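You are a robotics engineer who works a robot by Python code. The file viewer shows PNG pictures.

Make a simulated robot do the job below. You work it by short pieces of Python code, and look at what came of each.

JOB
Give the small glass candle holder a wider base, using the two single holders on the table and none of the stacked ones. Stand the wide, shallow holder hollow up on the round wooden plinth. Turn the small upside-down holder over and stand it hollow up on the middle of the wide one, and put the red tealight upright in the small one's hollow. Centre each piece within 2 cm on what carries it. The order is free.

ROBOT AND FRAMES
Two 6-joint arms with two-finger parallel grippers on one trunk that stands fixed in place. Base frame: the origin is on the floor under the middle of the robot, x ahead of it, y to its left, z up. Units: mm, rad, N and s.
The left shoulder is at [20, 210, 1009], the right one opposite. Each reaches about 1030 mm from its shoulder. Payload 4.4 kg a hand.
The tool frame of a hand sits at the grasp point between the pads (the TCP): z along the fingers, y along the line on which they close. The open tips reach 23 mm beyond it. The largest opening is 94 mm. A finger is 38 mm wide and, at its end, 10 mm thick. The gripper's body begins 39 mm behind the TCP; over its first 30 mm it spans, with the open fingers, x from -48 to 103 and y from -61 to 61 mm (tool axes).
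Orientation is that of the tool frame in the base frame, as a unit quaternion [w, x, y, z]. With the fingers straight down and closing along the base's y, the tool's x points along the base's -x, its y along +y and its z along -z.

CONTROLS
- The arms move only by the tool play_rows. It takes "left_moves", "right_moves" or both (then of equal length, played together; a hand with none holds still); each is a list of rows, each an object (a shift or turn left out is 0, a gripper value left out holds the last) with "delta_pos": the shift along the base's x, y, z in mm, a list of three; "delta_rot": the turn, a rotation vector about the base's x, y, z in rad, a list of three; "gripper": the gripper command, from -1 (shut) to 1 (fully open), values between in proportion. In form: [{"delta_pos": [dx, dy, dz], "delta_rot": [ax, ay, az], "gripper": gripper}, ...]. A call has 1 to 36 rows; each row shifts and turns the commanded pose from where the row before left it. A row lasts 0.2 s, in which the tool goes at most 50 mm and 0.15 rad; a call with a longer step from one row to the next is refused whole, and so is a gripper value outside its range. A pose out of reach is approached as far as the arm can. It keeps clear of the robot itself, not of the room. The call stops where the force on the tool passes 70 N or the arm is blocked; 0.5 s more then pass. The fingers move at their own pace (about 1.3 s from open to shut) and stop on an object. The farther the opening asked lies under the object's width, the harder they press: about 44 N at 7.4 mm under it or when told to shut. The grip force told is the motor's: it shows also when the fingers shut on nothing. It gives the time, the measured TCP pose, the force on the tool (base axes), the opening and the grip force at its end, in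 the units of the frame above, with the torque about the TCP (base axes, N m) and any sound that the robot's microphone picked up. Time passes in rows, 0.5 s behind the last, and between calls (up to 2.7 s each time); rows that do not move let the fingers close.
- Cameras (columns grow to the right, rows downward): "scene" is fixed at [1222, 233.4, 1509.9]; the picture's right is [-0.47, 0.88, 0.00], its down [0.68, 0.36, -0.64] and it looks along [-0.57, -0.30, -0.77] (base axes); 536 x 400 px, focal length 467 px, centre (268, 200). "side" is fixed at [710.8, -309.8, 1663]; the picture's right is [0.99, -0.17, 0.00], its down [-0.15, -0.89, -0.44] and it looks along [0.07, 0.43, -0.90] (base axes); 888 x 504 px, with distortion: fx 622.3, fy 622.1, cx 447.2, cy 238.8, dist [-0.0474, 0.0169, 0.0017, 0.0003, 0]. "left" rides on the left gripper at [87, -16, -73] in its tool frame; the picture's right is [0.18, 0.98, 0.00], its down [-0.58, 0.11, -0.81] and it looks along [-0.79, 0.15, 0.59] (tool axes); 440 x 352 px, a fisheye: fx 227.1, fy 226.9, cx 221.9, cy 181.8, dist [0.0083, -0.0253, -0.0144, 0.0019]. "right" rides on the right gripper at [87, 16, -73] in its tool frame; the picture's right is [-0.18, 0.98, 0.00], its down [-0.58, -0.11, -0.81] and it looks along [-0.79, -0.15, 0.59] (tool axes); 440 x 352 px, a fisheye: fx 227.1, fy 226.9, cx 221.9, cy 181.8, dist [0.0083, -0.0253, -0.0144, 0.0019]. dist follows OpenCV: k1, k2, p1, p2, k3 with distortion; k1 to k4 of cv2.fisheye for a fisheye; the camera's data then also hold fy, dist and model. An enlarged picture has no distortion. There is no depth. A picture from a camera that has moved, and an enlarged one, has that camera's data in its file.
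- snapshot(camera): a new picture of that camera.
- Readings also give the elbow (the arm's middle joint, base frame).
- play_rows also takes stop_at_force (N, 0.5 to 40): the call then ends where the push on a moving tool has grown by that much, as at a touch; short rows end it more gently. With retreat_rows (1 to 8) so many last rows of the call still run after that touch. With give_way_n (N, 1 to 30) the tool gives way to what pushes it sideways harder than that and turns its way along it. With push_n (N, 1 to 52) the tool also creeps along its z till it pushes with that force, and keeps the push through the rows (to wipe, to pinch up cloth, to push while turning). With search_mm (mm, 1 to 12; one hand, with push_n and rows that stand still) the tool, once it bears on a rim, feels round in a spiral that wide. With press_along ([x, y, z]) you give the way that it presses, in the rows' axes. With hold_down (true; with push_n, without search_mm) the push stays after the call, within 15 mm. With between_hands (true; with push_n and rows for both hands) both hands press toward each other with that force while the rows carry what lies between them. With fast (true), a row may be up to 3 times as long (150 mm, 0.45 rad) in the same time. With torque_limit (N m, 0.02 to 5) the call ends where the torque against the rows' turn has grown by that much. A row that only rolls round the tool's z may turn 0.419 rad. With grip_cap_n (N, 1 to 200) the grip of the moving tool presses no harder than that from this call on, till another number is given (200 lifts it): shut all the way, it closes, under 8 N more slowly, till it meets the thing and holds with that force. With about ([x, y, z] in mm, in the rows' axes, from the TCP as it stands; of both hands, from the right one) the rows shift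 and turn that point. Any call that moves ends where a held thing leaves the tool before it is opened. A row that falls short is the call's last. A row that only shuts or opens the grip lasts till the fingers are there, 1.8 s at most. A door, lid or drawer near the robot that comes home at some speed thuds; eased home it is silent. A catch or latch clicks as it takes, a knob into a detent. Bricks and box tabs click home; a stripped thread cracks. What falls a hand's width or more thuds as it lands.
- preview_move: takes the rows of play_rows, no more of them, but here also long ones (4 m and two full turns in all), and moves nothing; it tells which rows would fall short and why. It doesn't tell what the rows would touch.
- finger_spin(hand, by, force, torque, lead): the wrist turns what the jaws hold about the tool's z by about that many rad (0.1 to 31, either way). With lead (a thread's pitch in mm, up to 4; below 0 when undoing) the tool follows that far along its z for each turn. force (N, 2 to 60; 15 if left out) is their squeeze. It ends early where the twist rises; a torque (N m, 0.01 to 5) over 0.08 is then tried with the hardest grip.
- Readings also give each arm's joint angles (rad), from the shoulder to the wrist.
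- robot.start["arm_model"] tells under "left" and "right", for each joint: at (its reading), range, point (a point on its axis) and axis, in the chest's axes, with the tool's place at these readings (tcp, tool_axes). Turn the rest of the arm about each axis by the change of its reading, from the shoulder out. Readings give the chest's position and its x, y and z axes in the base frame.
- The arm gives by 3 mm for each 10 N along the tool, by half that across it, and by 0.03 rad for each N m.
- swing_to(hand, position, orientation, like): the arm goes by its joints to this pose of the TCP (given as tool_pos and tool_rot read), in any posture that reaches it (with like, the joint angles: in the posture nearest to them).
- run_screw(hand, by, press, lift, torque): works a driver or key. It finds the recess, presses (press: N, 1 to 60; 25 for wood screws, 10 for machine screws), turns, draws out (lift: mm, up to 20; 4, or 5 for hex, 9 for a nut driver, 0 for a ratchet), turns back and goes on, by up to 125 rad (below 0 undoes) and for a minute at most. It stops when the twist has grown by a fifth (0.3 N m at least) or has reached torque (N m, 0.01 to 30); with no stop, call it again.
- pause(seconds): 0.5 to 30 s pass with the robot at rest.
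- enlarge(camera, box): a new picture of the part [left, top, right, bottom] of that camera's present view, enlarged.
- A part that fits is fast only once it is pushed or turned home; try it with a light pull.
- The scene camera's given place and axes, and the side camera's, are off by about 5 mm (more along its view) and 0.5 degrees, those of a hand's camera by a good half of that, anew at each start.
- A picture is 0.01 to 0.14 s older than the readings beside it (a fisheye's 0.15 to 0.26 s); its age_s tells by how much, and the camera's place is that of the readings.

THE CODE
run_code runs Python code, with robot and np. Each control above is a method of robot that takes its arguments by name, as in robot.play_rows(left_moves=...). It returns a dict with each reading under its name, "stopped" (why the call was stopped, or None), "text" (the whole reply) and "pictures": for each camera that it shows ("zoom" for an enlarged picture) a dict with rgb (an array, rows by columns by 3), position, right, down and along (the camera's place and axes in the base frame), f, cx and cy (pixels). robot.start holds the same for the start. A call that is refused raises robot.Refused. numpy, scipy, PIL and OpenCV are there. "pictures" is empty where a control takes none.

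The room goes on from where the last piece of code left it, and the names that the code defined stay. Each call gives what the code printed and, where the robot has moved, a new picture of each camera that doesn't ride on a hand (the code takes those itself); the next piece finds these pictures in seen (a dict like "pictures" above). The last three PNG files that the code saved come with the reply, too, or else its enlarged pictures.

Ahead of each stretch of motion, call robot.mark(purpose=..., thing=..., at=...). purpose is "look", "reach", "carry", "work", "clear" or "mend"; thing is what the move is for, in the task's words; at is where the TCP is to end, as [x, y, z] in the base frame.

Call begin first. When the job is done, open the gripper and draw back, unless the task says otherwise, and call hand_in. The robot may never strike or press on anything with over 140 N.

Request:
begin()

```text
The code runs in /workdir/runs/start0.
clock: 0.0
left_tool_pos: [581.7, 198.3, 1029.1]
left_tool_rot: [0.0, -0.001, 1.0, 0.0]
left_force: [0.2, 0.2, -0.6]
left_torque: [0.03, 0.01, 0.0]
left_gripper_width: 93.8
left_grasp_force: 0.1
left_joint angles: [-0.251, 0.482, 0.0, 1.881, -0.431, 0.916, 0.541]
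left_elbow: [264.6, 288.5, 1403.5]
right_tool_pos: [678.1, -340.8, 995.9]
right_tool_rot: [-0.001, 0.0, 1.0, 0.0]
right_force: [0.2, 0.4, -0.7]
right_torque: [0.01, -0.02, -0.02]
right_gripper_width: 94.0
right_grasp_force: 0.1
right_joint angles: [0.003, 0.641, 0.0, 1.531, -0.417, 1.009, 0.227]
right_elbow: [333.2, -331.4, 1335.0]
chest position: [0.8, 0.6, 1008.2]
chest axes: [[1.0, 0.0, 0.0], [0.0, 1.0, 0.0], [0.0, 0.0, 1.0]]
at 0 s; pictures: scene, side
```

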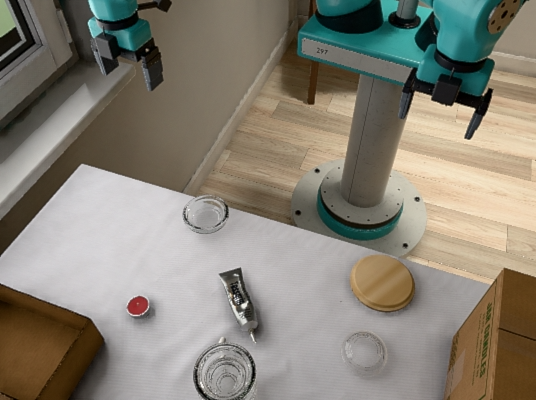

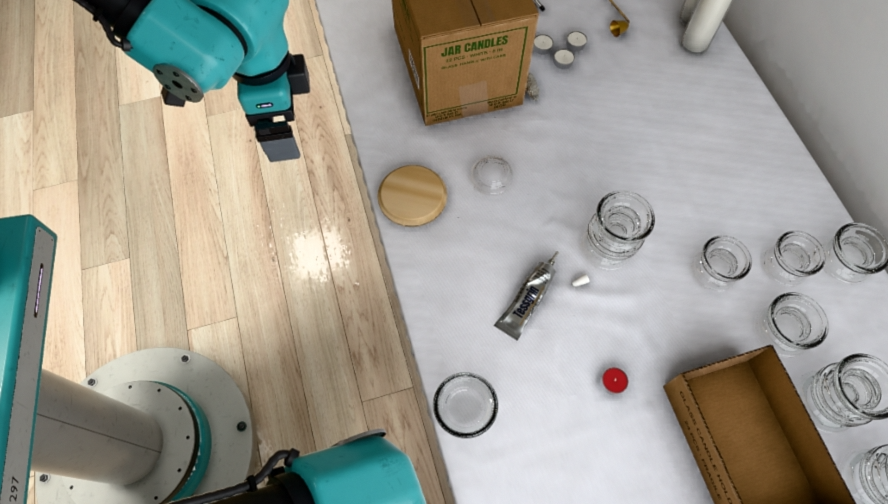

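```python
from PIL import Image
import json
print(robot.start.keys())
print(robot.start['arm_model'])
def sv(p,n): Image.fromarray(np.asarray(p['rgb']).astype('uint8')).save(n)
Z={}
for n,c,b in [('s_small','side',[452,135,532,215]),('s_wide','side',[420,360,510,450]),('s_plinth','side',[367,150,457,240])]:
    r=robot.enlarge(camera=c,box=b); Z[n]=r['pictures']['zoom']; sv(Z[n],n+'.png'); print({k:v for k,v in Z[n].items() if k!='rgb'},Z[n]['rgb'].shape)
print({k:v for k,v in robot.start['pictures']['side'].items() if k!='rgb'})
```

```text
dict_keys(['stopped', 'text', 'clock', 'left_tool_pos', 'left_tool_rot', 'left_force', 'left_torque', 'left_gripper_width', 'left_grasp_force', 'left_joint angles', 'left_elbow', 'right_tool_pos', 'right_tool_rot', 'right_force', 'right_torque', 'right_gripper_width', 'right_grasp_force', 'right_joint angles', 'right_elbow', 'chest position', 'chest axes', 'pictures', 'arm_model'])
{'left': {'at': [-0.25168, 0.48206, 0.0, 1.88112, -0.43197, 0.91612, 0.5407], 'range': [[-2.25147, 2.25147], [-1.46608, 2.05949], [0.0, 0.0], [0.03491, 2.56563], [-2.86234, 2.86234], [-2.00713, 2.00713], [-3.00197, 3.00197]], 'point': [[20.0, 148.4, -167.7], [20.0, 209.6, 0.0], [83.0, 237.0, 122.3], [265.2, 286.0, 392.9], [374.0, 240.6, 350.3], [581.7, 198.3, 196.9], [581.7, 198.3, 126.9]], 'axis': [[0.0, 0.3429, 0.9394], [0.249, 0.9098, -0.3321], [0.0, 0.0, 0.0], [0.249, 0.9098, -0.3321], [-0.68, 0.4084, 0.6089], [0.5148, 0.8573, -0.0001], [0.0, 0.0001, 1.0]], 'slides': [False, False, False, False, False, False, False], 'tcp': [581.7, 198.3, 19.9], 'tool_axes': [[-1.0, 0.0, 0.0], [0.0, 1.0, -0.0001], [0.0, -0.0001, -1.0]]}, 'right': {'at': [0.00384, 0.64123, 0.0, 1.531, -0.41696, 1.00863, 0.22759], 'range': [[-2.25147, 2.25147], [-1.46608, 2.05949], [0.0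, 0.0], [0.03491, 2.56563], [-2.86234, 2.86234], [-2.00713, 2.00713], [-3.00197, 3.00197]], 'point': [[20.0, -148.4, -167.7], [20.0, -209.6, 0.0], [103.9, -248.5, 105.5], [332.6, -330.9, 328.6], [453.5, -319.9, 297.2], [677.1, -340.6, 163.0], [677.1, -340.6, 93.0]], 'axis': [[0.0, 0.3429, -0.9394], [0.0039, 0.9394, 0.3429], [0.0, 0.0, 0.0], [0.0039, 0.9394, 0.3429], [0.8245, 0.191, -0.5326], [-0.2256, 0.9742, 0.0001], [0.0004, 0.0002, -1.0]], 'slides': [False, False, False, False, False, False, False], 'tcp': [677.2, -340.6, -14.0], 'tool_axes': [[-1.0, 0.0001, -0.0004], [0.0001, 1.0, 0.0002], [0.0004, 0.0002, -1.0]]}}
{'position': array([ 710.8, -309.8, 1663. ]), 'right': array([ 0.9862, -0.1657,  0.    ]), 'down': array([-0.1491, -0.8876, -0.4358]), 'along': array([ 0.0722,  0.4298, -0.9   ]), 'f': 3908.0, 'cx': 161.9, 'cy': 654.2, 'age_s': 0.042} (505, 888, 3)
{'position': array([ 710.8, -309.8, 1663. ]), 'right': array([ 0.9862, -0.1657,  0.    ]), 'down': array([-0.1491, -0.8876, -0.4358]), 'along': array([ 0.0722,  0.4298, -0.9   ]), 'f': 3460.5, 'cx': 344.7, 'cy': -674.8, 'age_s': 0.042} (505, 888, 3)
{'position': array([ 710.8, -309.8, 1663. ]), 'right': array([ 0.9862, -0.1657,  0.    ]), 'down': array([-0.1491, -0.8876, -0.4358]), 'along': array([ 0.0722,  0.4298, -0.9   ]), 'f': 3477.1, 'cx': 641.1, 'cy': 497.8, 'age_s': 0.042} (505, 888, 3)
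{'position': array([ 710.8, -309.8, 1663. ]), 'right': array([ 0.9862, -0.1657,  0.    ]), 'down': array([-0.1491, -0.8876, -0.4358]), 'along': array([ 0.0722,  0.4298, -0.9   ]), 'f': 622.3, 'cx': 447.2, 'cy': 238.8, 'fy': 622.1, 'dist': array([-0.0474,  0.0169,  0.0017,  0.0003,  0.    ]), 'model': 'radial', 'age_s': 0.042}
at 0 s; pictures: s_small.png, s_wide.png, s_plinth.png
```

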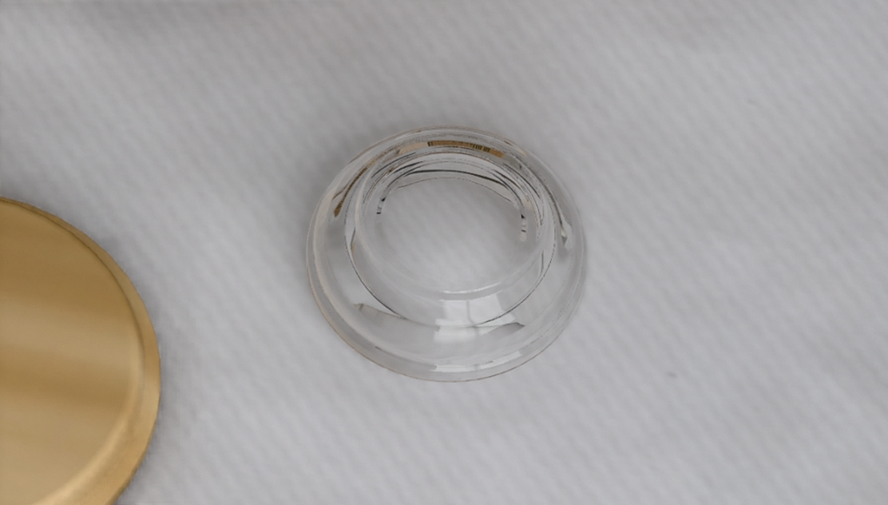

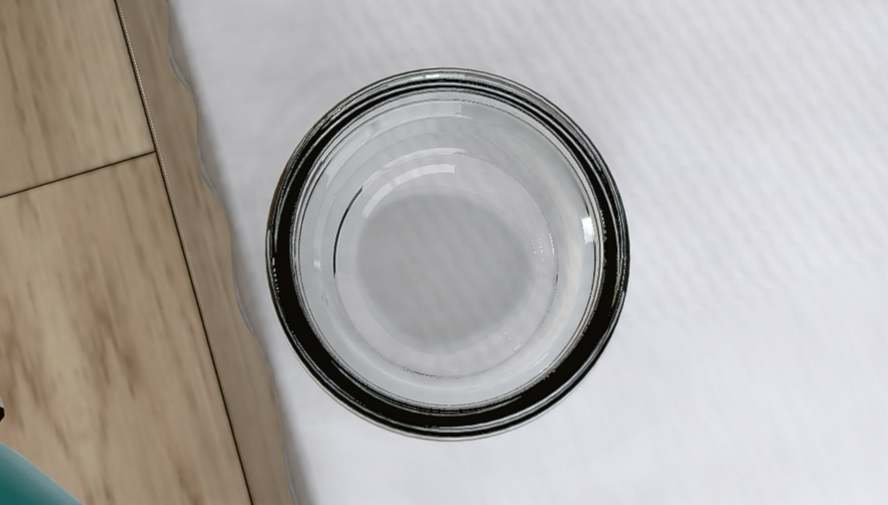

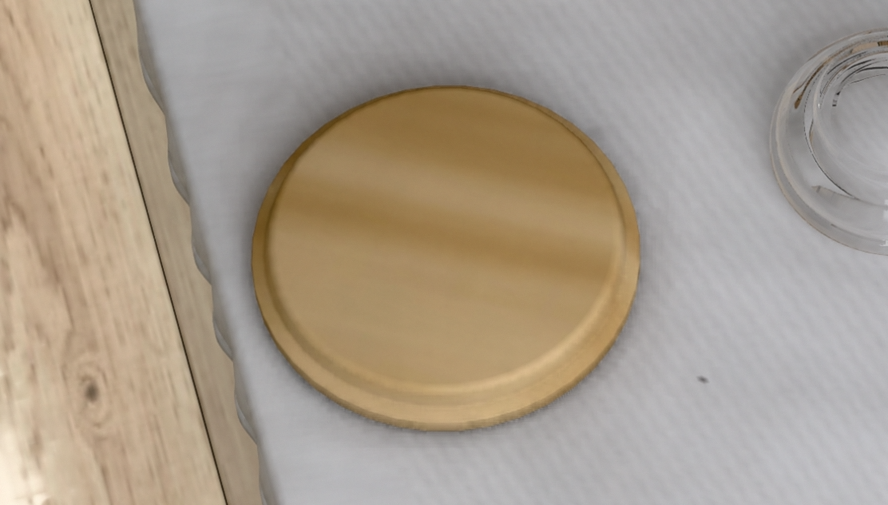

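```python
for n,c,b in [('c_small','scene',[325,313,405,393]),('c_wide','scene',[170,180,240,250]),('c_plinth','scene',[340,242,424,326])]:
    r=robot.enlarge(camera=c,box=b); Z[n]=r['pictures']['zoom']; sv(Z[n],n+'.png'); print({k:v for k,v in Z[n].items() if k!='rgb'},Z[n]['rgb'].shape)
```

```text
{'position': array([1222. ,  233.4, 1509.9]), 'right': array([-0.4694,  0.883 ,  0.    ]), 'down': array([ 0.6768,  0.3599, -0.6422]), 'along': array([-0.567 , -0.3015, -0.7665]), 'f': 2337.0, 'cx': -217.0, 'cy': -565.0, 'age_s': 0.039} (400, 536, 3)
{'position': array([1222. ,  233.4, 1509.9]), 'right': array([-0.4694,  0.883 ,  0.    ]), 'down': array([ 0.6768,  0.3599, -0.6422]), 'along': array([-0.567 , -0.3015, -0.7665]), 'f': 2670.9, 'cx': 628.0, 'cy': 114.3, 'age_s': 0.039} (400, 536, 3)
{'position': array([1222. ,  233.4, 1509.9]), 'right': array([-0.4694,  0.883 ,  0.    ]), 'down': array([ 0.6768,  0.3599, -0.6422]), 'along': array([-0.567 , -0.3015, -0.7665]), 'f': 2225.7, 'cx': -274.9, 'cy': -200.0, 'age_s': 0.039} (400, 536, 3)
at 0 s; pictures: c_small.png, c_wide.png, c_plinth.png
```

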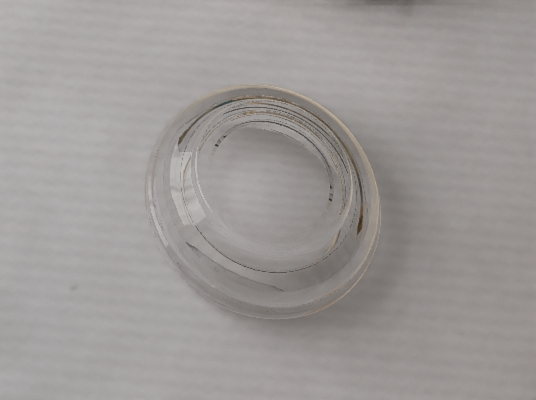

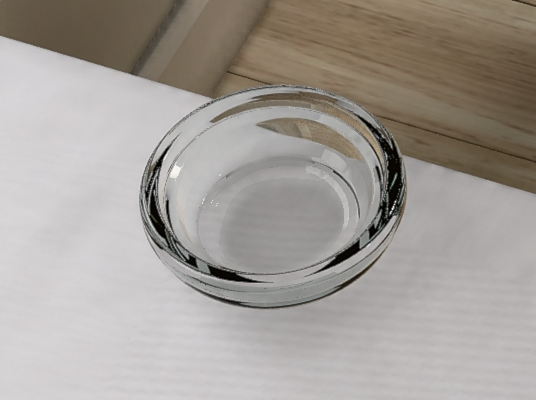

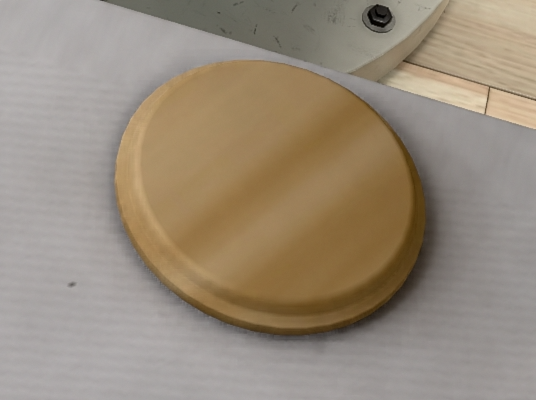

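```python
for n,c,b in [('c_tea','scene',[108,277,168,337]),('s_tea','side',[575,340,655,420])]:
    r=robot.enlarge(camera=c,box=b); Z[n]=r['pictures']['zoom']; sv(Z[n],n+'.png')
def ray(p,u,v):
    d=np.array(p['along'])+np.array(p['right'])*(u-p['cx'])/p['f']+np.array(p['down'])*(v-p['cy'])/p.get('fy',p['f'])
    return np.array(p['position'],float),d/np.linalg.norm(d)
def tri(*rs):
    A=np.zeros((3,3));b=np.zeros(3)
    for o,d in rs:
        M=np.eye(3)-np.outer(d,d);A+=M;b+=M@o
    x=np.linalg.solve(A,b)
    return x,[np.linalg.norm(np.cross(x-o,d)) for o,d in rs]
def atz(p,u,v,z):
    o,d=ray(p,u,v);return o+d*(z-o[2])/d[2]
np.set_printoptions(precision=1,suppress=True)
print('speck',tri(ray(Z['s_small'],671,374),ray(Z['c_small'],74,287)))
print('speck',tri(ray(Z['s_plinth'],703,379),ray(Z['c_plinth'],71,284)))
print('plinth top',tri(ray(Z['s_plinth'],445,237),ray(Z['c_plinth'],277,180)))
print('small rim',tri(ray(Z['s_small'],446,255),ray(Z['c_small'],263,202)))
print('wide rim',tri(ray(Z['s_wide'],448,252),ray(Z['c_wide'],272,185)))
```

```text
speck (array([933.5, 187.4, 747.6]), [np.float64(0.021495233247764204), np.float64(0.021495233247848394)])
speck (array([808.7, 161.4, 750.3]), [np.float64(0.21658132205118807), np.float64(0.21658132205117422)])
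plinth top (array([739.2, 215. , 764. ]), [np.float64(0.6694126748299768), np.float64(0.6694126748297978)])
small rim (array([880.1, 231.7, 752.2]), [np.float64(0.23261952811761247), np.float64(0.23261952811755163)])
wide rim (array([ 765.9, -148.2,  777.7]), [np.float64(1.901698527739039), np.float64(1.9016985277389495)])
at 0 s; pictures: c_tea.png, s_tea.png
```

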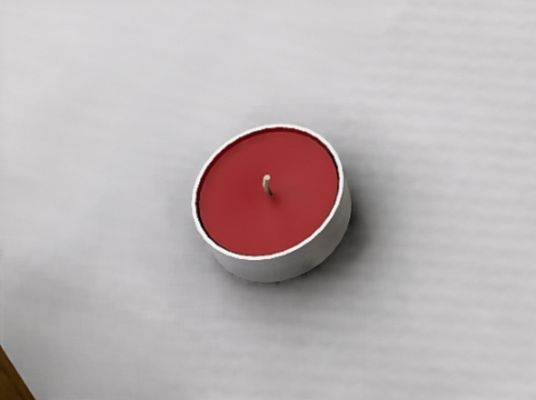

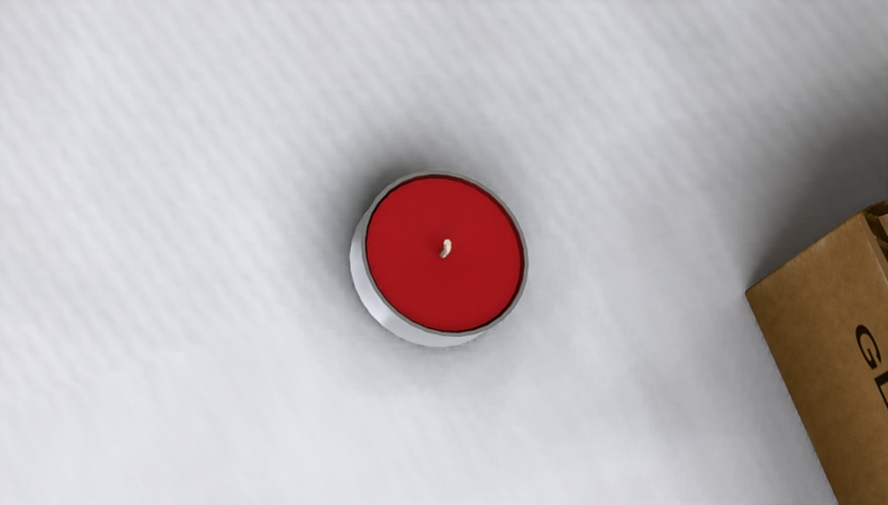

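```python
import cv2
def up(p,box,s,n,gain=True):
    a=np.asarray(p['rgb']).astype('uint8')[box[1]:box[3],box[0]:box[2]]
    a=cv2.resize(a,None,fx=s,fy=s,interpolation=cv2.INTER_CUBIC).astype(float)
    if gain:
        lo,hi=np.percentile(a,0.5),np.percentile(a,99.8); a=np.clip((a-lo)/(hi-lo)*255,0,255)
    Image.fromarray(a.astype('uint8')).save(n)
up(Z['s_small'],[290,110,610,400],3,'a.png')
up(Z['c_small'],[130,70,400,340],3,'b.png')
up(Z['c_wide'],[120,60,430,330],3,'c.png')
print(tri(ray(Z['s_tea'],445,254),ray(Z['c_tea'],268,192)))
print(tri(ray(Z['s_tea'],447,242),ray(Z['c_tea'],268,177)))
```

```text
(array([ 988.1, -147.1,  761.8]), [np.float64(2.134890005616265), np.float64(2.134890005616306)])
(array([ 987. , -145.9,  769.4]), [np.float64(2.151076860890408), np.float64(2.15107686089028)])
at 0 s; pictures: a.png, b.png, c.png
```

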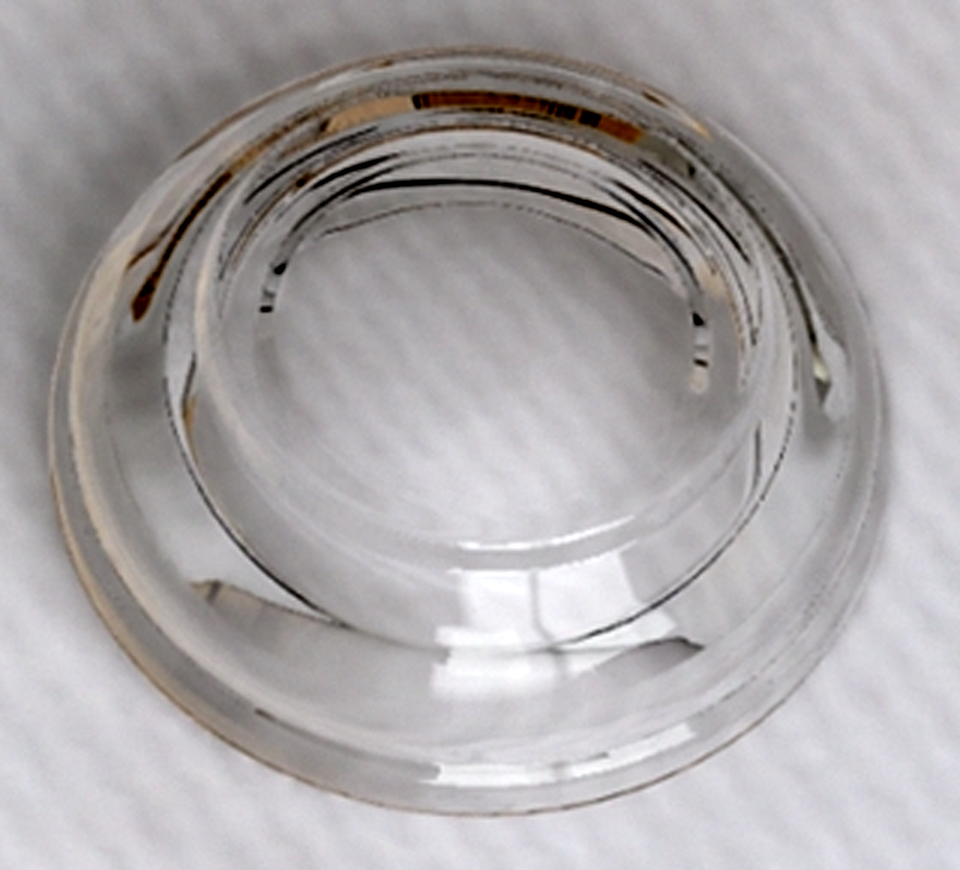

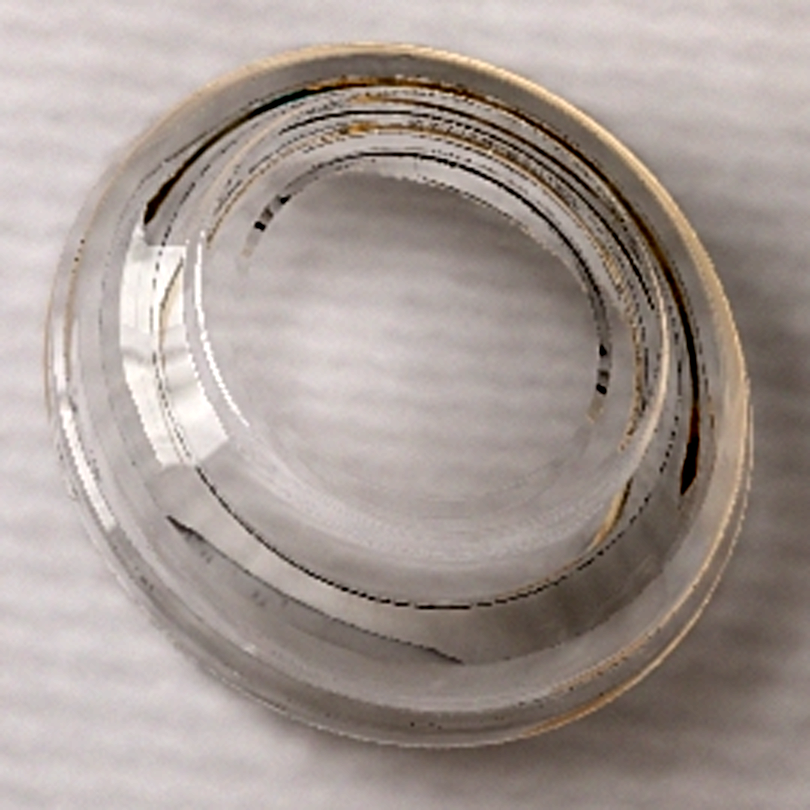

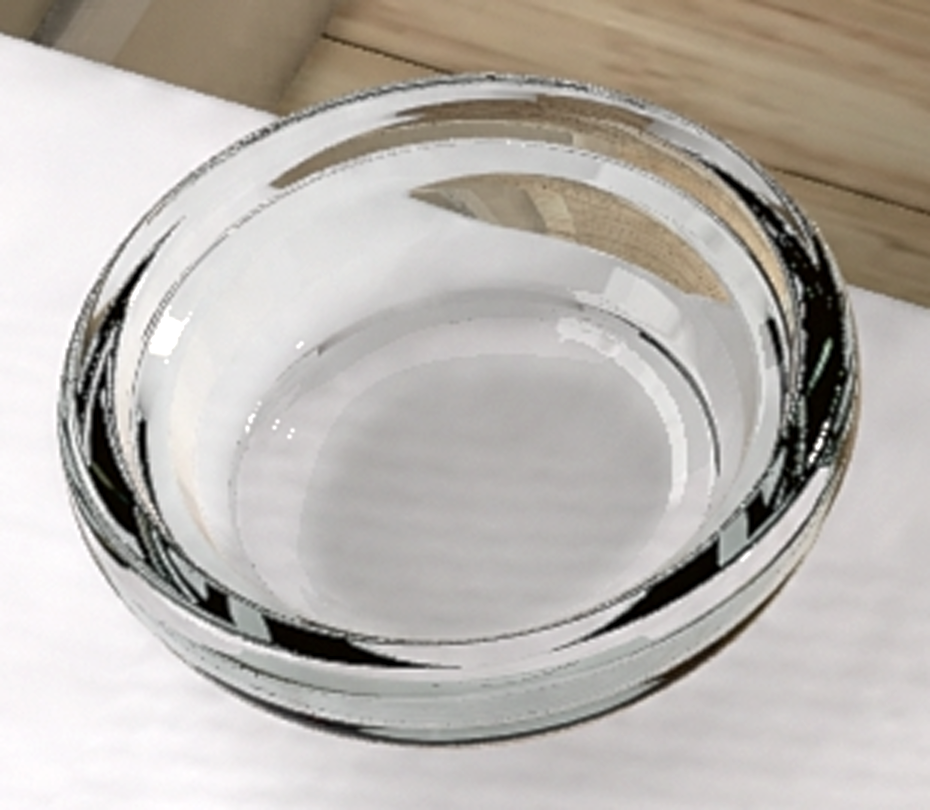

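```python
H={}
for c in ['left','right']:
    r=robot.snapshot(camera=c); H[c]=r['pictures'][c]; up(H[c],[0,0,440,352],2,c+'.png',False); print({k:v for k,v in H[c].items() if k!='rgb'})
r=robot.enlarge(camera='side',box=[560,170,888,440]); sv(r['pictures']['zoom'],'st.png')
```

```text
{'position': array([ 493.5,  180.3, 1102.2]), 'right': array([-0.2,  1. , -0. ]), 'down': array([0.6, 0.1, 0.8]), 'along': array([ 0.8,  0.1, -0.6]), 'f': 227.1, 'cx': 221.9, 'cy': 181.8, 'fy': 226.9, 'dist': array([ 0., -0., -0.,  0.]), 'model': 'fisheye', 'age_s': 0.198}
{'position': array([ 589.7, -324.1, 1067.8]), 'right': array([ 0.2,  1. , -0. ]), 'down': array([ 0.6, -0.1,  0.8]), 'along': array([ 0.8, -0.1, -0.6]), 'f': 227.1, 'cx': 221.9, 'cy': 181.8, 'fy': 226.9, 'dist': array([ 0., -0., -0.,  0.]), 'model': 'fisheye', 'age_s': 0.17}
at 0 s; pictures: left.png, right.png, st.png
```

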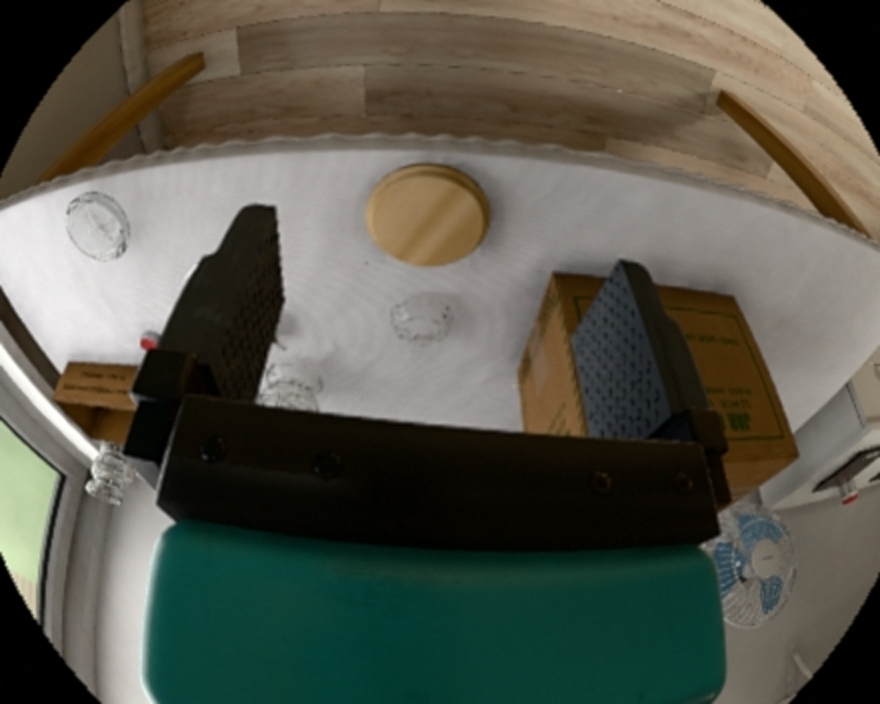

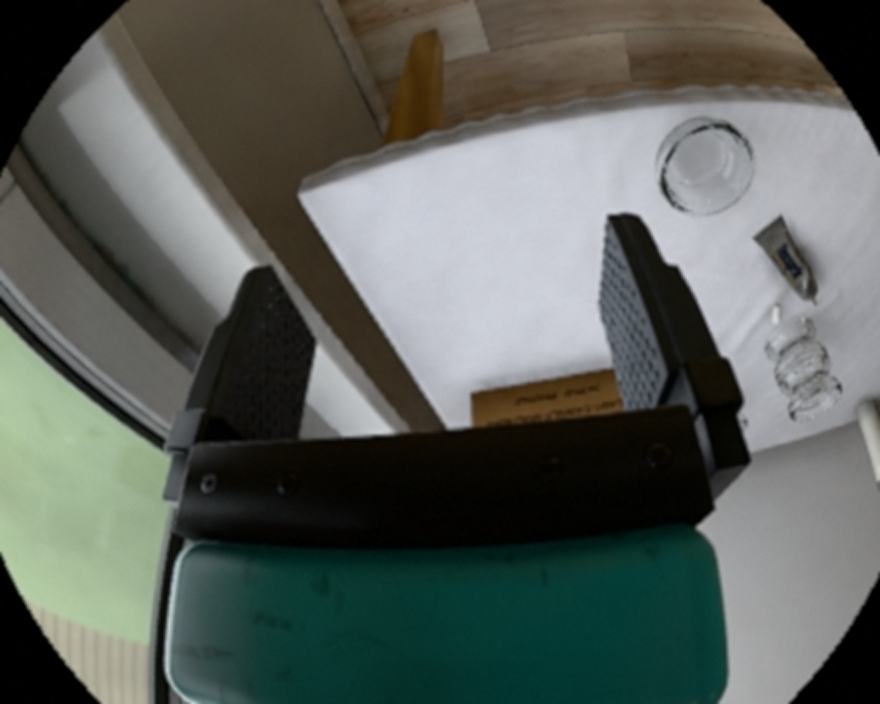

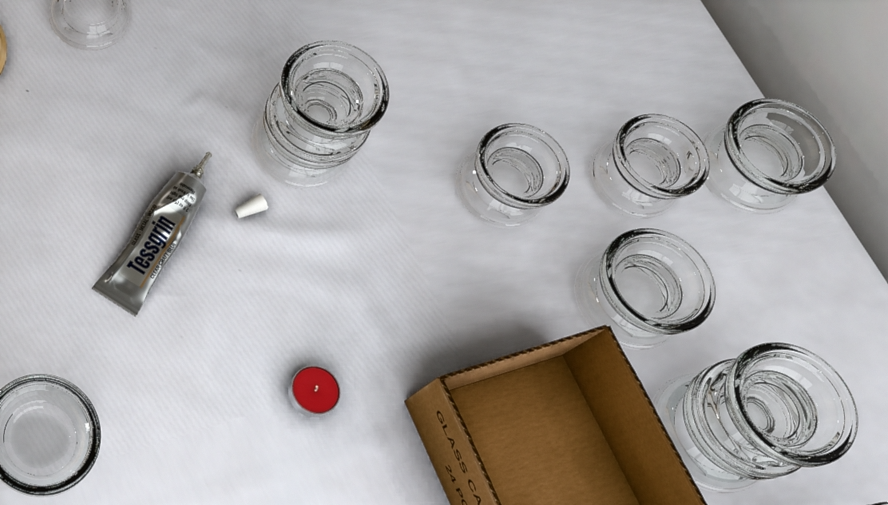

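```python
for n,c,b in [('l_small','left',[186,135,236,185]),('l_wide','left',[24,88,74,138]),('r_wide','right',[320,50,386,116])]:
    r=robot.enlarge(camera=c,box=b); Z[n]=r['pictures']['zoom']; up(Z[n],[0,0,440,352],2,n+'.png'); print({k:(np.round(v,3).tolist() if isinstance(v,np.ndarray) else v) for k,v in Z[n].items() if k!='rgb'},Z[n]['rgb'].shape)
```

```text
{'position': [493.5, 180.3, 1102.2], 'right': [-0.185, 0.983, -0.0], 'down': [0.581, 0.109, 0.807], 'along': [0.793, 0.149, -0.591], 'f': 1641.4, 'cx': 300.5, 'cy': 381.3, 'age_s': 0.198} (440, 440, 3)
{'position': [493.5, 180.3, 1102.2], 'right': [-0.185, 0.983, -0.0], 'down': [0.581, 0.109, 0.807], 'along': [0.793, 0.149, -0.591], 'f': 724.4, 'cx': 1002.7, 'cy': 541.2, 'age_s': 0.198} (440, 440, 3)
{'position': [589.7, -324.1, 1067.8], 'right': [0.184, 0.983, -0.0], 'down': [0.58, -0.108, 0.807], 'along': [0.793, -0.149, -0.59], 'f': 721.6, 'cx': -343.3, 'cy': 649.8, 'age_s': 0.17} (440, 440, 3)
at 0 s; pictures: l_small.png, l_wide.png, r_wide.png
```

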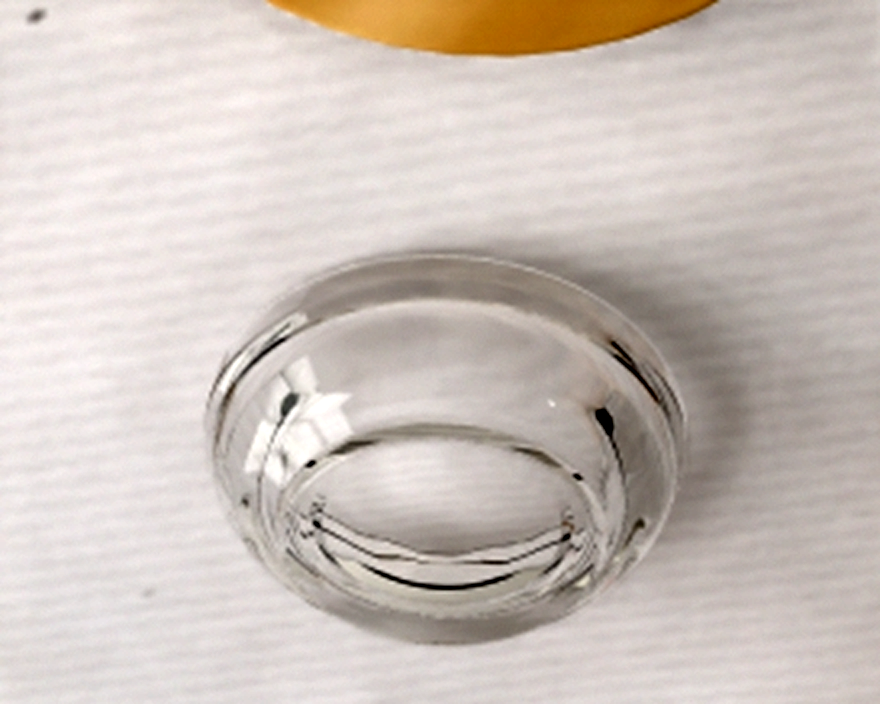

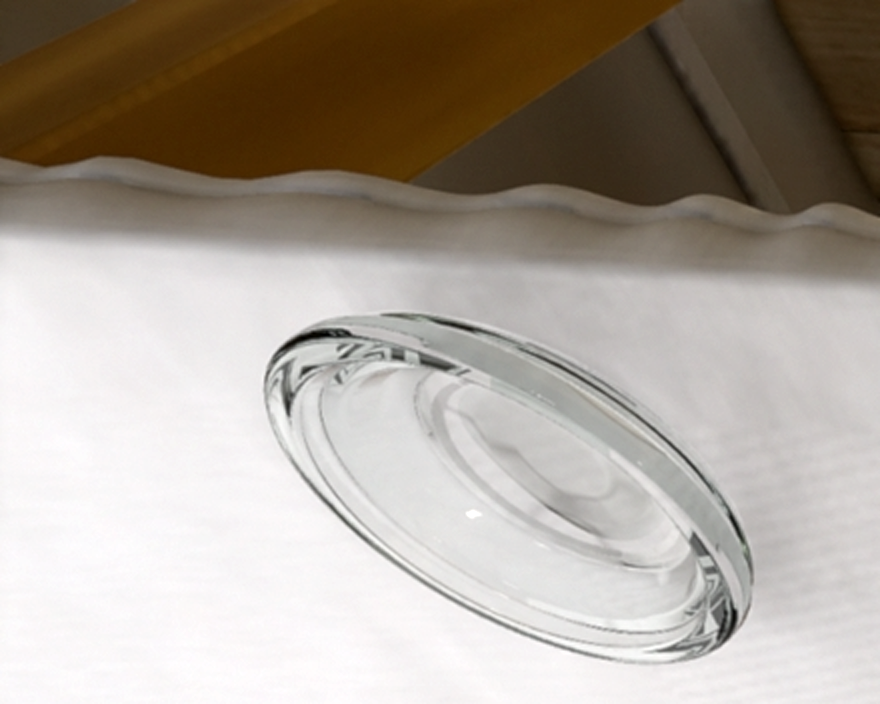

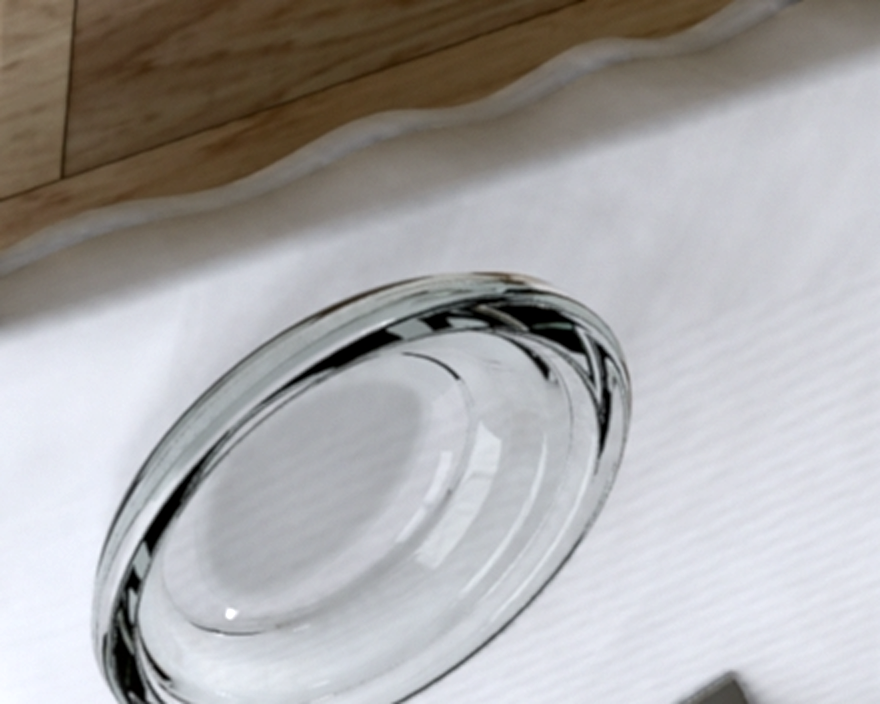

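```python
np.set_printoptions(precision=3,suppress=True)
def proj(p,X):
    X=np.atleast_2d(X)-p['position']; z=X@p['along']
    return np.stack([p['cx']+p['f']*(X@p['right'])/z,p['cy']+p.get('fy',p['f'])*(X@p['down'])/z],-1)
def virt(p,C,half=55,s=8,gain=True,circles=(),grid=True,upv=(0,0,1)):
    C=np.array(C,float);a=C-p['position'];D=np.linalg.norm(a);a/=D
    r=np.cross(a,upv);r/=np.linalg.norm(r);d=np.cross(a,r)
    n=int(2*half*s);u,v=np.meshgrid(np.arange(n),np.arange(n))
    X=C+((u-n/2)/s)[...,None]*r+((v-n/2)/s)[...,None]*d
    m=proj(p,X.reshape(-1,3)).reshape(n,n,2).astype('float32')
    im=cv2.remap(np.asarray(p['rgb']).astype('uint8'),m[...,0]-.5,m[...,1]-.5,cv2.INTER_CUBIC,borderMode=cv2.BORDER_REPLICATE).astype(float)
    if gain:
        lo,hi=np.percentile(im,0.5),np.percentile(im,99.8); im=np.clip((im-lo)/(hi-lo)*255,0,255)
    im=np.ascontiguousarray(im.astype('uint8'))
    q=dict(position=p['position'],right=r,down=d,along=a,f=D*s,cx=n/2,cy=n/2)
    for c in circles:
        t=np.linspace(0,2*np.pi,60,endpoint=False)
        P=np.array(c[:3])+c[3]*np.stack([np.cos(t),np.sin(t),0*t],-1)
        for x,y in proj(q,P): cv2.circle(im,(int(round(x)),int(round(y))),1,(255,0,0),-1)
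    if grid:
        for k in range(-int(half//10)*10,int(half)+1,10):
            cv2.line(im,(int(n/2+k*s),0),(int(n/2+k*s),10),(0,0,255),1);cv2.line(im,(0,int(n/2+k*s)),(10,int(n/2+k*s)),(0,0,255),1)
    q['rgb']=im;q['elev']=np.degrees(np.arcsin(-a[2]));return q
V={}
for n in ['l_wide','r_wide','c_wide']:
    V[n]=virt(Z[n],[766,-148,770]);sv(V[n],n+'.png');print(V[n]['elev'])
```

```text
37.90465929281213
50.07905584105082
51.21969654463968
at 0 s; pictures: l_wide.png, r_wide.png, c_wide.png
```

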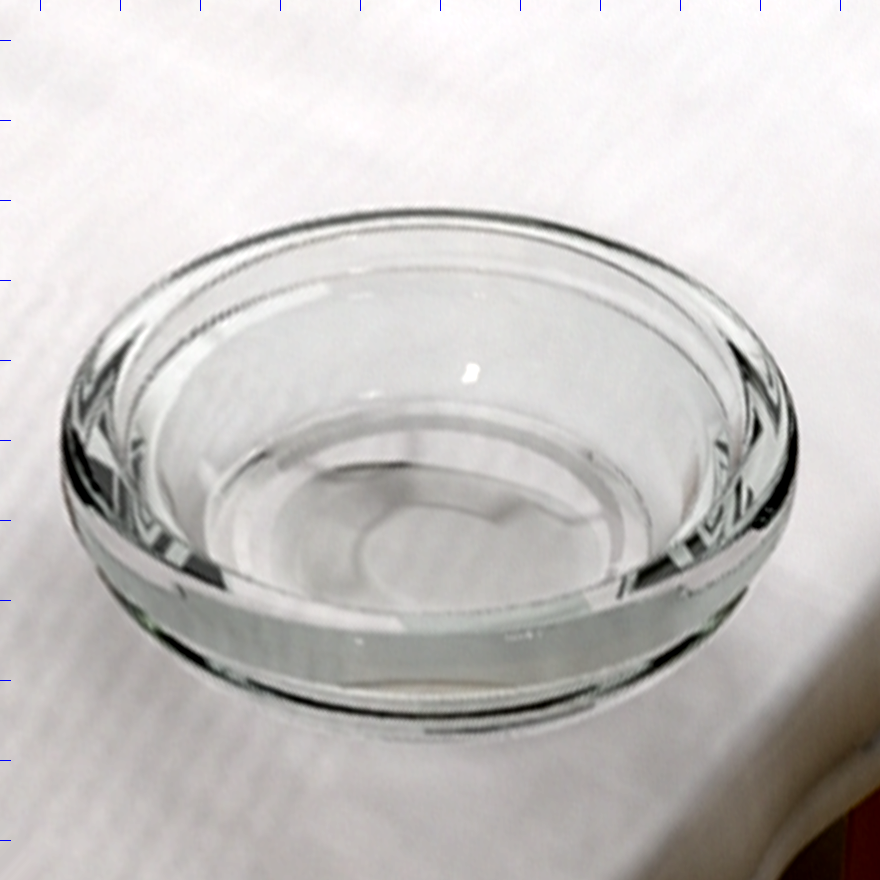

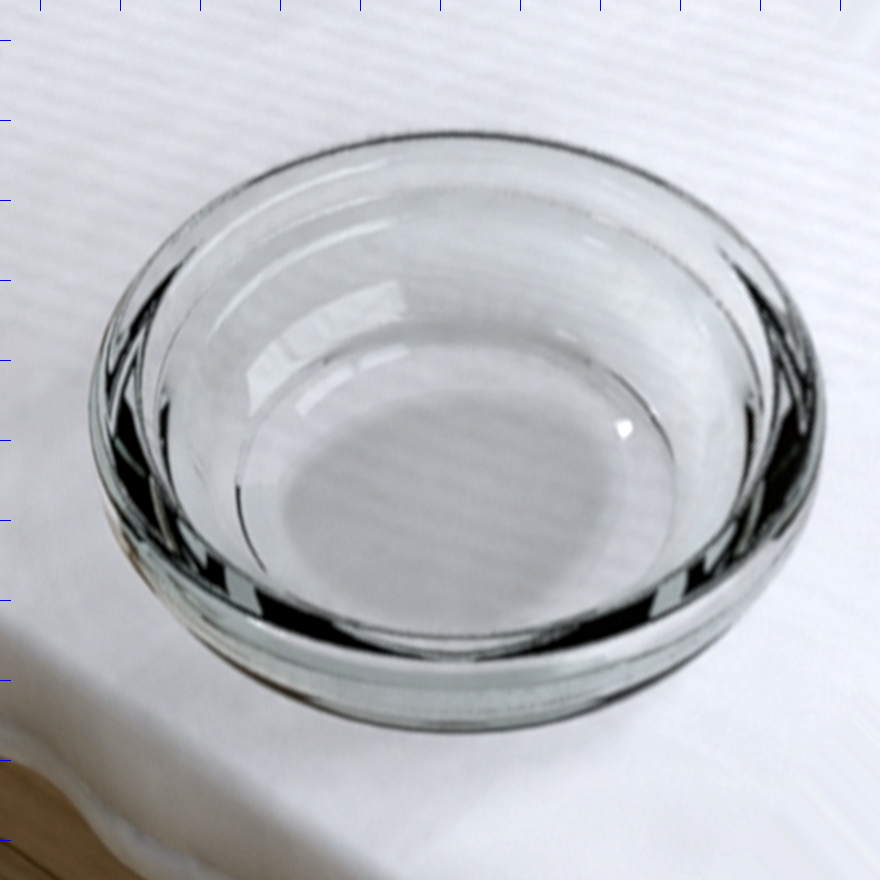

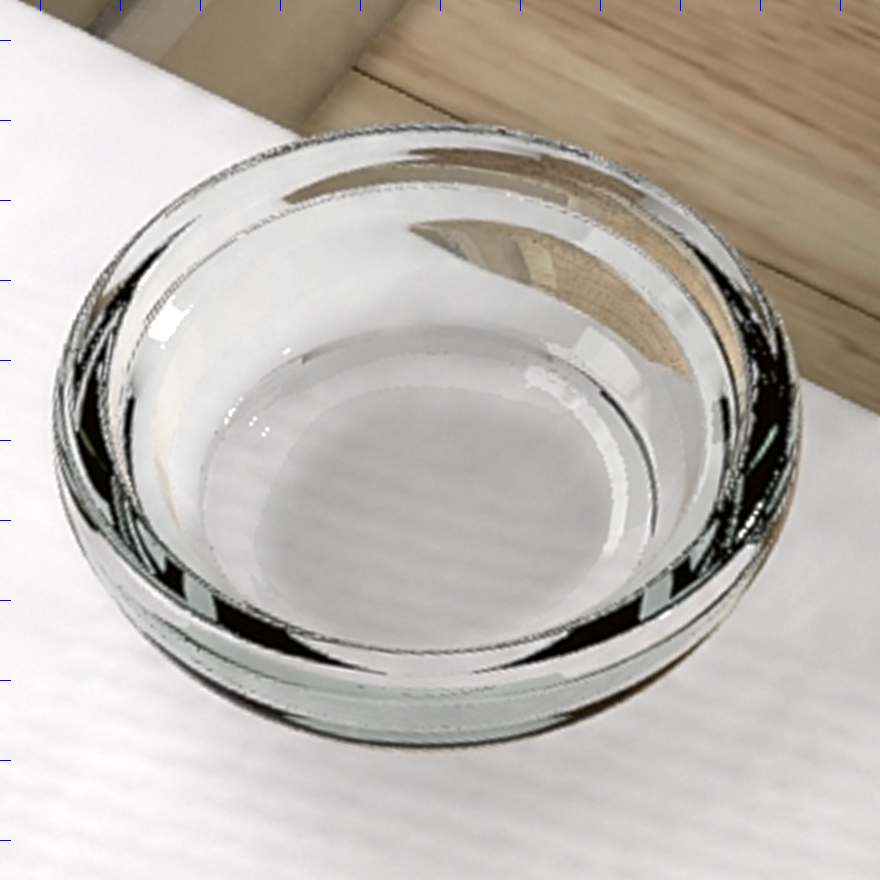

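```python
for n in ['l_small','s_small','c_small']:
    V[n]=virt(Z[n],[880,232,750],half=50,s=9);sv(V[n],n+'.png');print(V[n]['elev'])
print('speck',tri(ray(Z['s_plinth'],703,379),ray(Z['c_plinth'],71,284),ray(Z['l_small'],18,7.5)))
print('speck',tri(ray(Z['s_small'],671,374),ray(Z['c_small'],74,287),ray(Z['l_small'],74,296)))
```

```text
42.08866746236525
58.131086962721504
65.76925349315712
speck (array([808.552, 160.911, 750.17 ]), [np.float64(0.6963048271382393), np.float64(0.451193835951542), np.float64(1.0268185726756498)])
speck (array([933.561, 186.303, 748.75 ]), [np.float64(0.5472348447576627), np.float64(1.2364973085650925), np.float64(1.5819035558909882)])
at 0 s; pictures: l_small.png, s_small.png, c_small.png
```

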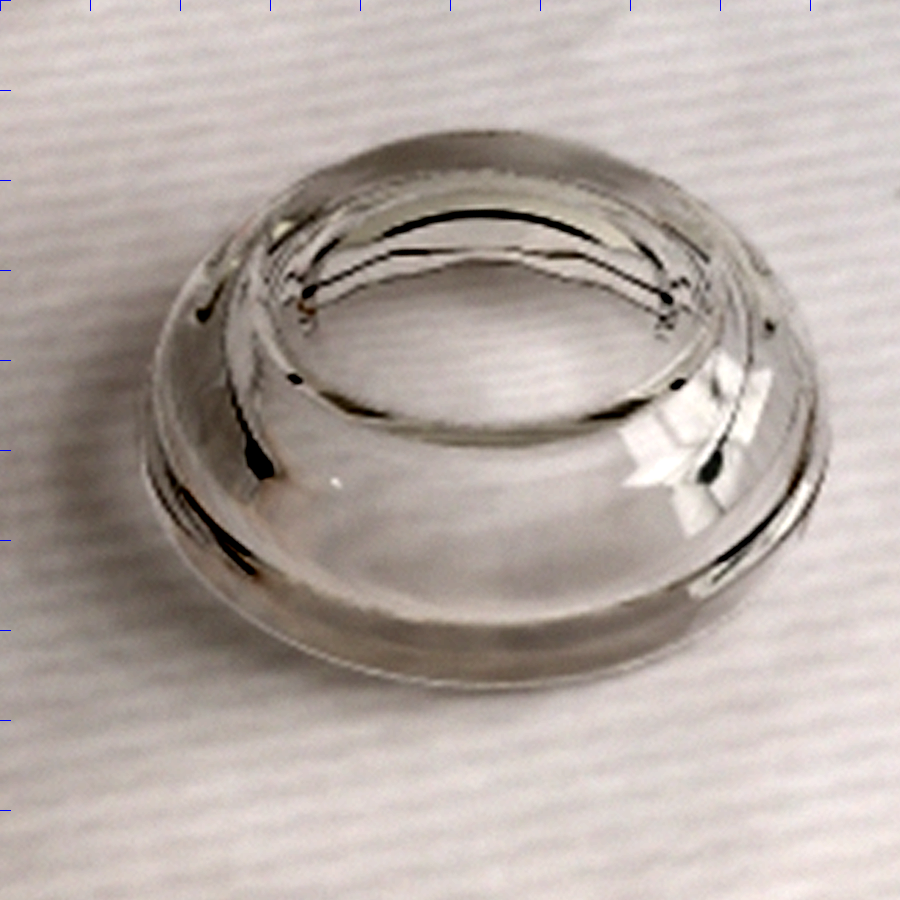

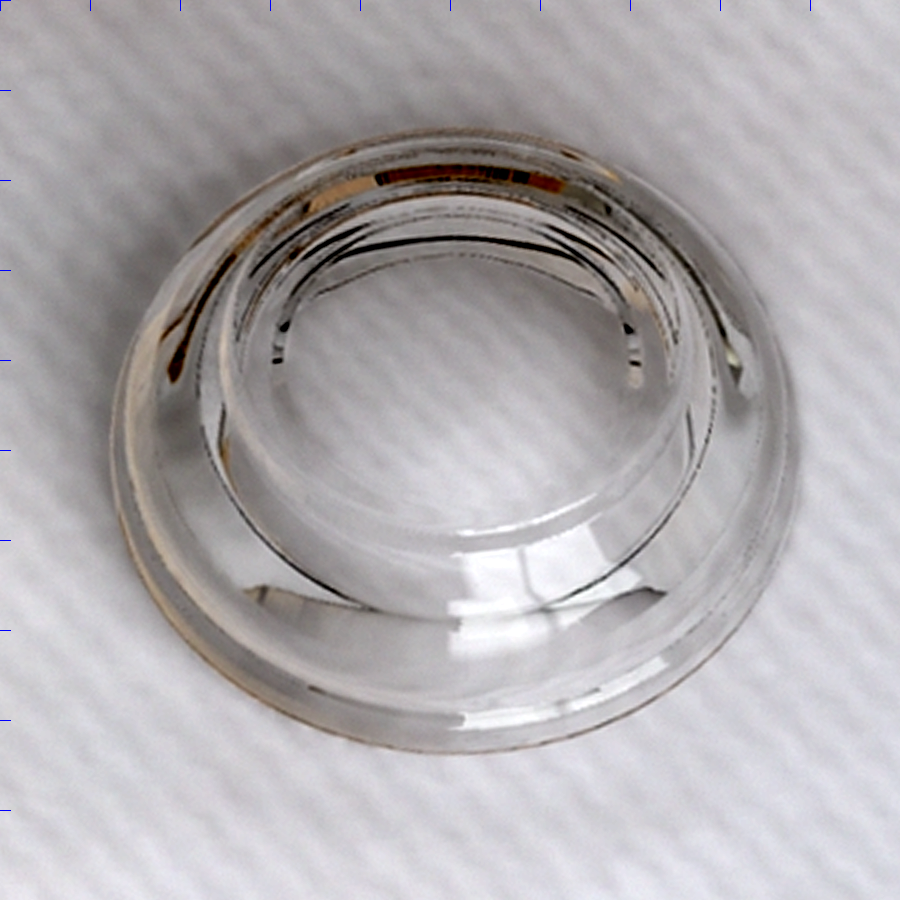

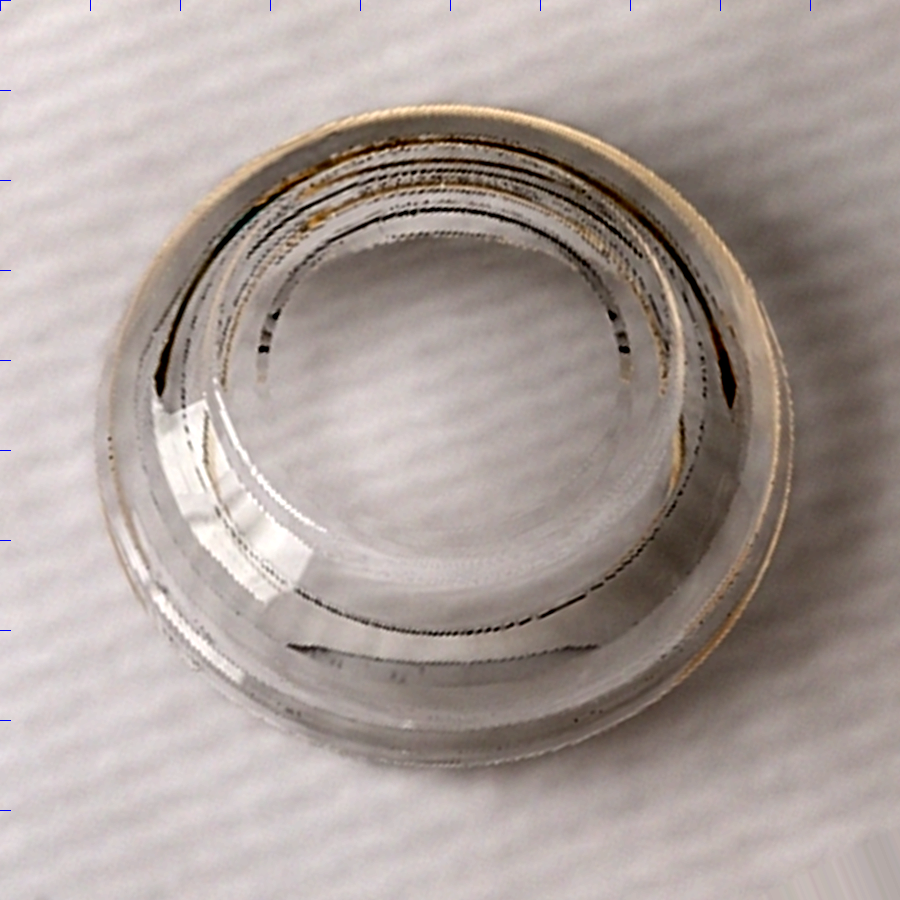

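```python
from scipy.spatial.transform import Rotation as Ro, Slerp
from scipy.optimize import least_squares
AM=robot.start['arm_model'];CH=np.array([0.4,0,1009.5])
def fk(h,q,pts=False):
    m=AM[h];R=np.eye(3);t=np.zeros(3);P=[]
    for i in range(7):
        a=np.array(m['axis'][i]);p=np.array(m['point'][i]);P.append(R@p+t+CH)
        if i==2: continue
        Ri=Ro.from_rotvec(a/np.linalg.norm(a)*(q[i]-m['at'][i])).as_matrix()
        t=R@(p-Ri@p)+t;R=R@Ri
    T=R@np.array(m['tcp'])+t+CH;RR=R@np.array(m['tool_axes']).T
    return (T,RR,np.array(P)) if pts else (T,RR)
IDX=[0,1,3,4,5,6]
def ik(h,p,R,q0=None):
    m=AM[h];q0=np.array(m['at'] if q0 is None else q0,float);rg=np.array(m['range'])[IDX]
    def full(x): q=np.zeros(7);q[IDX]=x;return q
    def f(x):
        T,RR=fk(h,full(x));return np.r_[T-p,300*Ro.from_matrix(RR@R.T).as_rotvec()]
    s=least_squares(f,np.clip(q0[IDX],rg[:,0]+1e-4,rg[:,1]-1e-4),bounds=(rg[:,0],rg[:,1]),max_nfev=60)
    return full(s.x),np.linalg.norm(s.fun)
R0=np.diag([-1.,1,-1])
def Rz(a): return Ro.from_euler('z',a,degrees=True).as_matrix()
def Ry(a): return Ro.from_euler('y',a,degrees=True).as_matrix()
def Rx(a): return Ro.from_euler('x',a,degrees=True).as_matrix()
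def ori(yaw,tilt=0,roll=0): return Rz(yaw)@Ry(-tilt)@R0@Rz(roll)
for tilt in [0,3,6,9,12,15]:
    R=ori(0,tilt);p=np.array([880,231,753])-23*R[:,2]
    print('small',tilt,*ik('left',p,R))
for tilt in [30,35,40,45,50,55,60]:
    R=ori(0,tilt);p=np.array([988,-147,765])-15*R[:,2]
    print('tea',tilt,*ik('right',p,R))
r=robot.enlarge(camera='side',box=[220,60,330,170]); Z['s_lh']=r['pictures']['zoom'];sv(Z['s_lh'],'a.png')
r=robot.enlarge(camera='scene',box=[390,50,510,145]); Z['c_lh']=r['pictures']['zoom'];up(Z['c_lh'],[0,0,536,400],2,'b.png')
r=robot.enlarge(camera='scene',box=[75,0,185,100]); Z['c_rh']=r['pictures']['zoom'];up(Z['c_rh'],[0,0,536,400],2,'c.png')
```

```text
small 0 [-0.032  1.536  0.     0.266 -0.362  1.346  0.111] 11.660928075897589
small 3 [-0.032  1.536  0.     0.267 -0.365  1.307  0.112] 2.6508813946769076
small 6 [-0.03   1.419  0.     0.539 -0.393  1.115  0.174] 1.7465423581728618e-12
small 9 [-0.029  1.355  0.     0.693 -0.426  0.981  0.221] 3.67686926666947e-13
small 12 [-0.027  1.311  0.     0.807 -0.464  0.867  0.265] 3.668696600381313e-13
small 15 [-0.025  1.275  0.     0.903 -0.511  0.762  0.316] 2.0663394006418852e-12
tea 30 [-0.108  1.59   0.     0.306 -0.527  0.761  0.304] 24.816020235521687
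tea 35 [-0.104  1.598  0.     0.316 -0.568  0.678  0.337] 12.72506873649863
tea 40 [-0.098  1.606  0.     0.33  -0.623  0.589  0.385] 1.2249802759341784
tea 45 [-0.063  1.469  0.     0.723 -1.12   0.324  0.891] 1.9986434332394883e-12
tea 50 [-0.004  1.431  0.     0.856 -1.777  0.23   1.512] 2.0747195986762023e-13
tea 55 [ 0.041  1.428  0.     0.865 -2.288  0.217  1.986] 3.8637544272407825e-13
tea 60 [ 0.068  1.435  0.     0.842 -2.652  0.241  2.326] 6.956169774131376e-13
at 0 s; pictures: a.png, b.png, c.png
```

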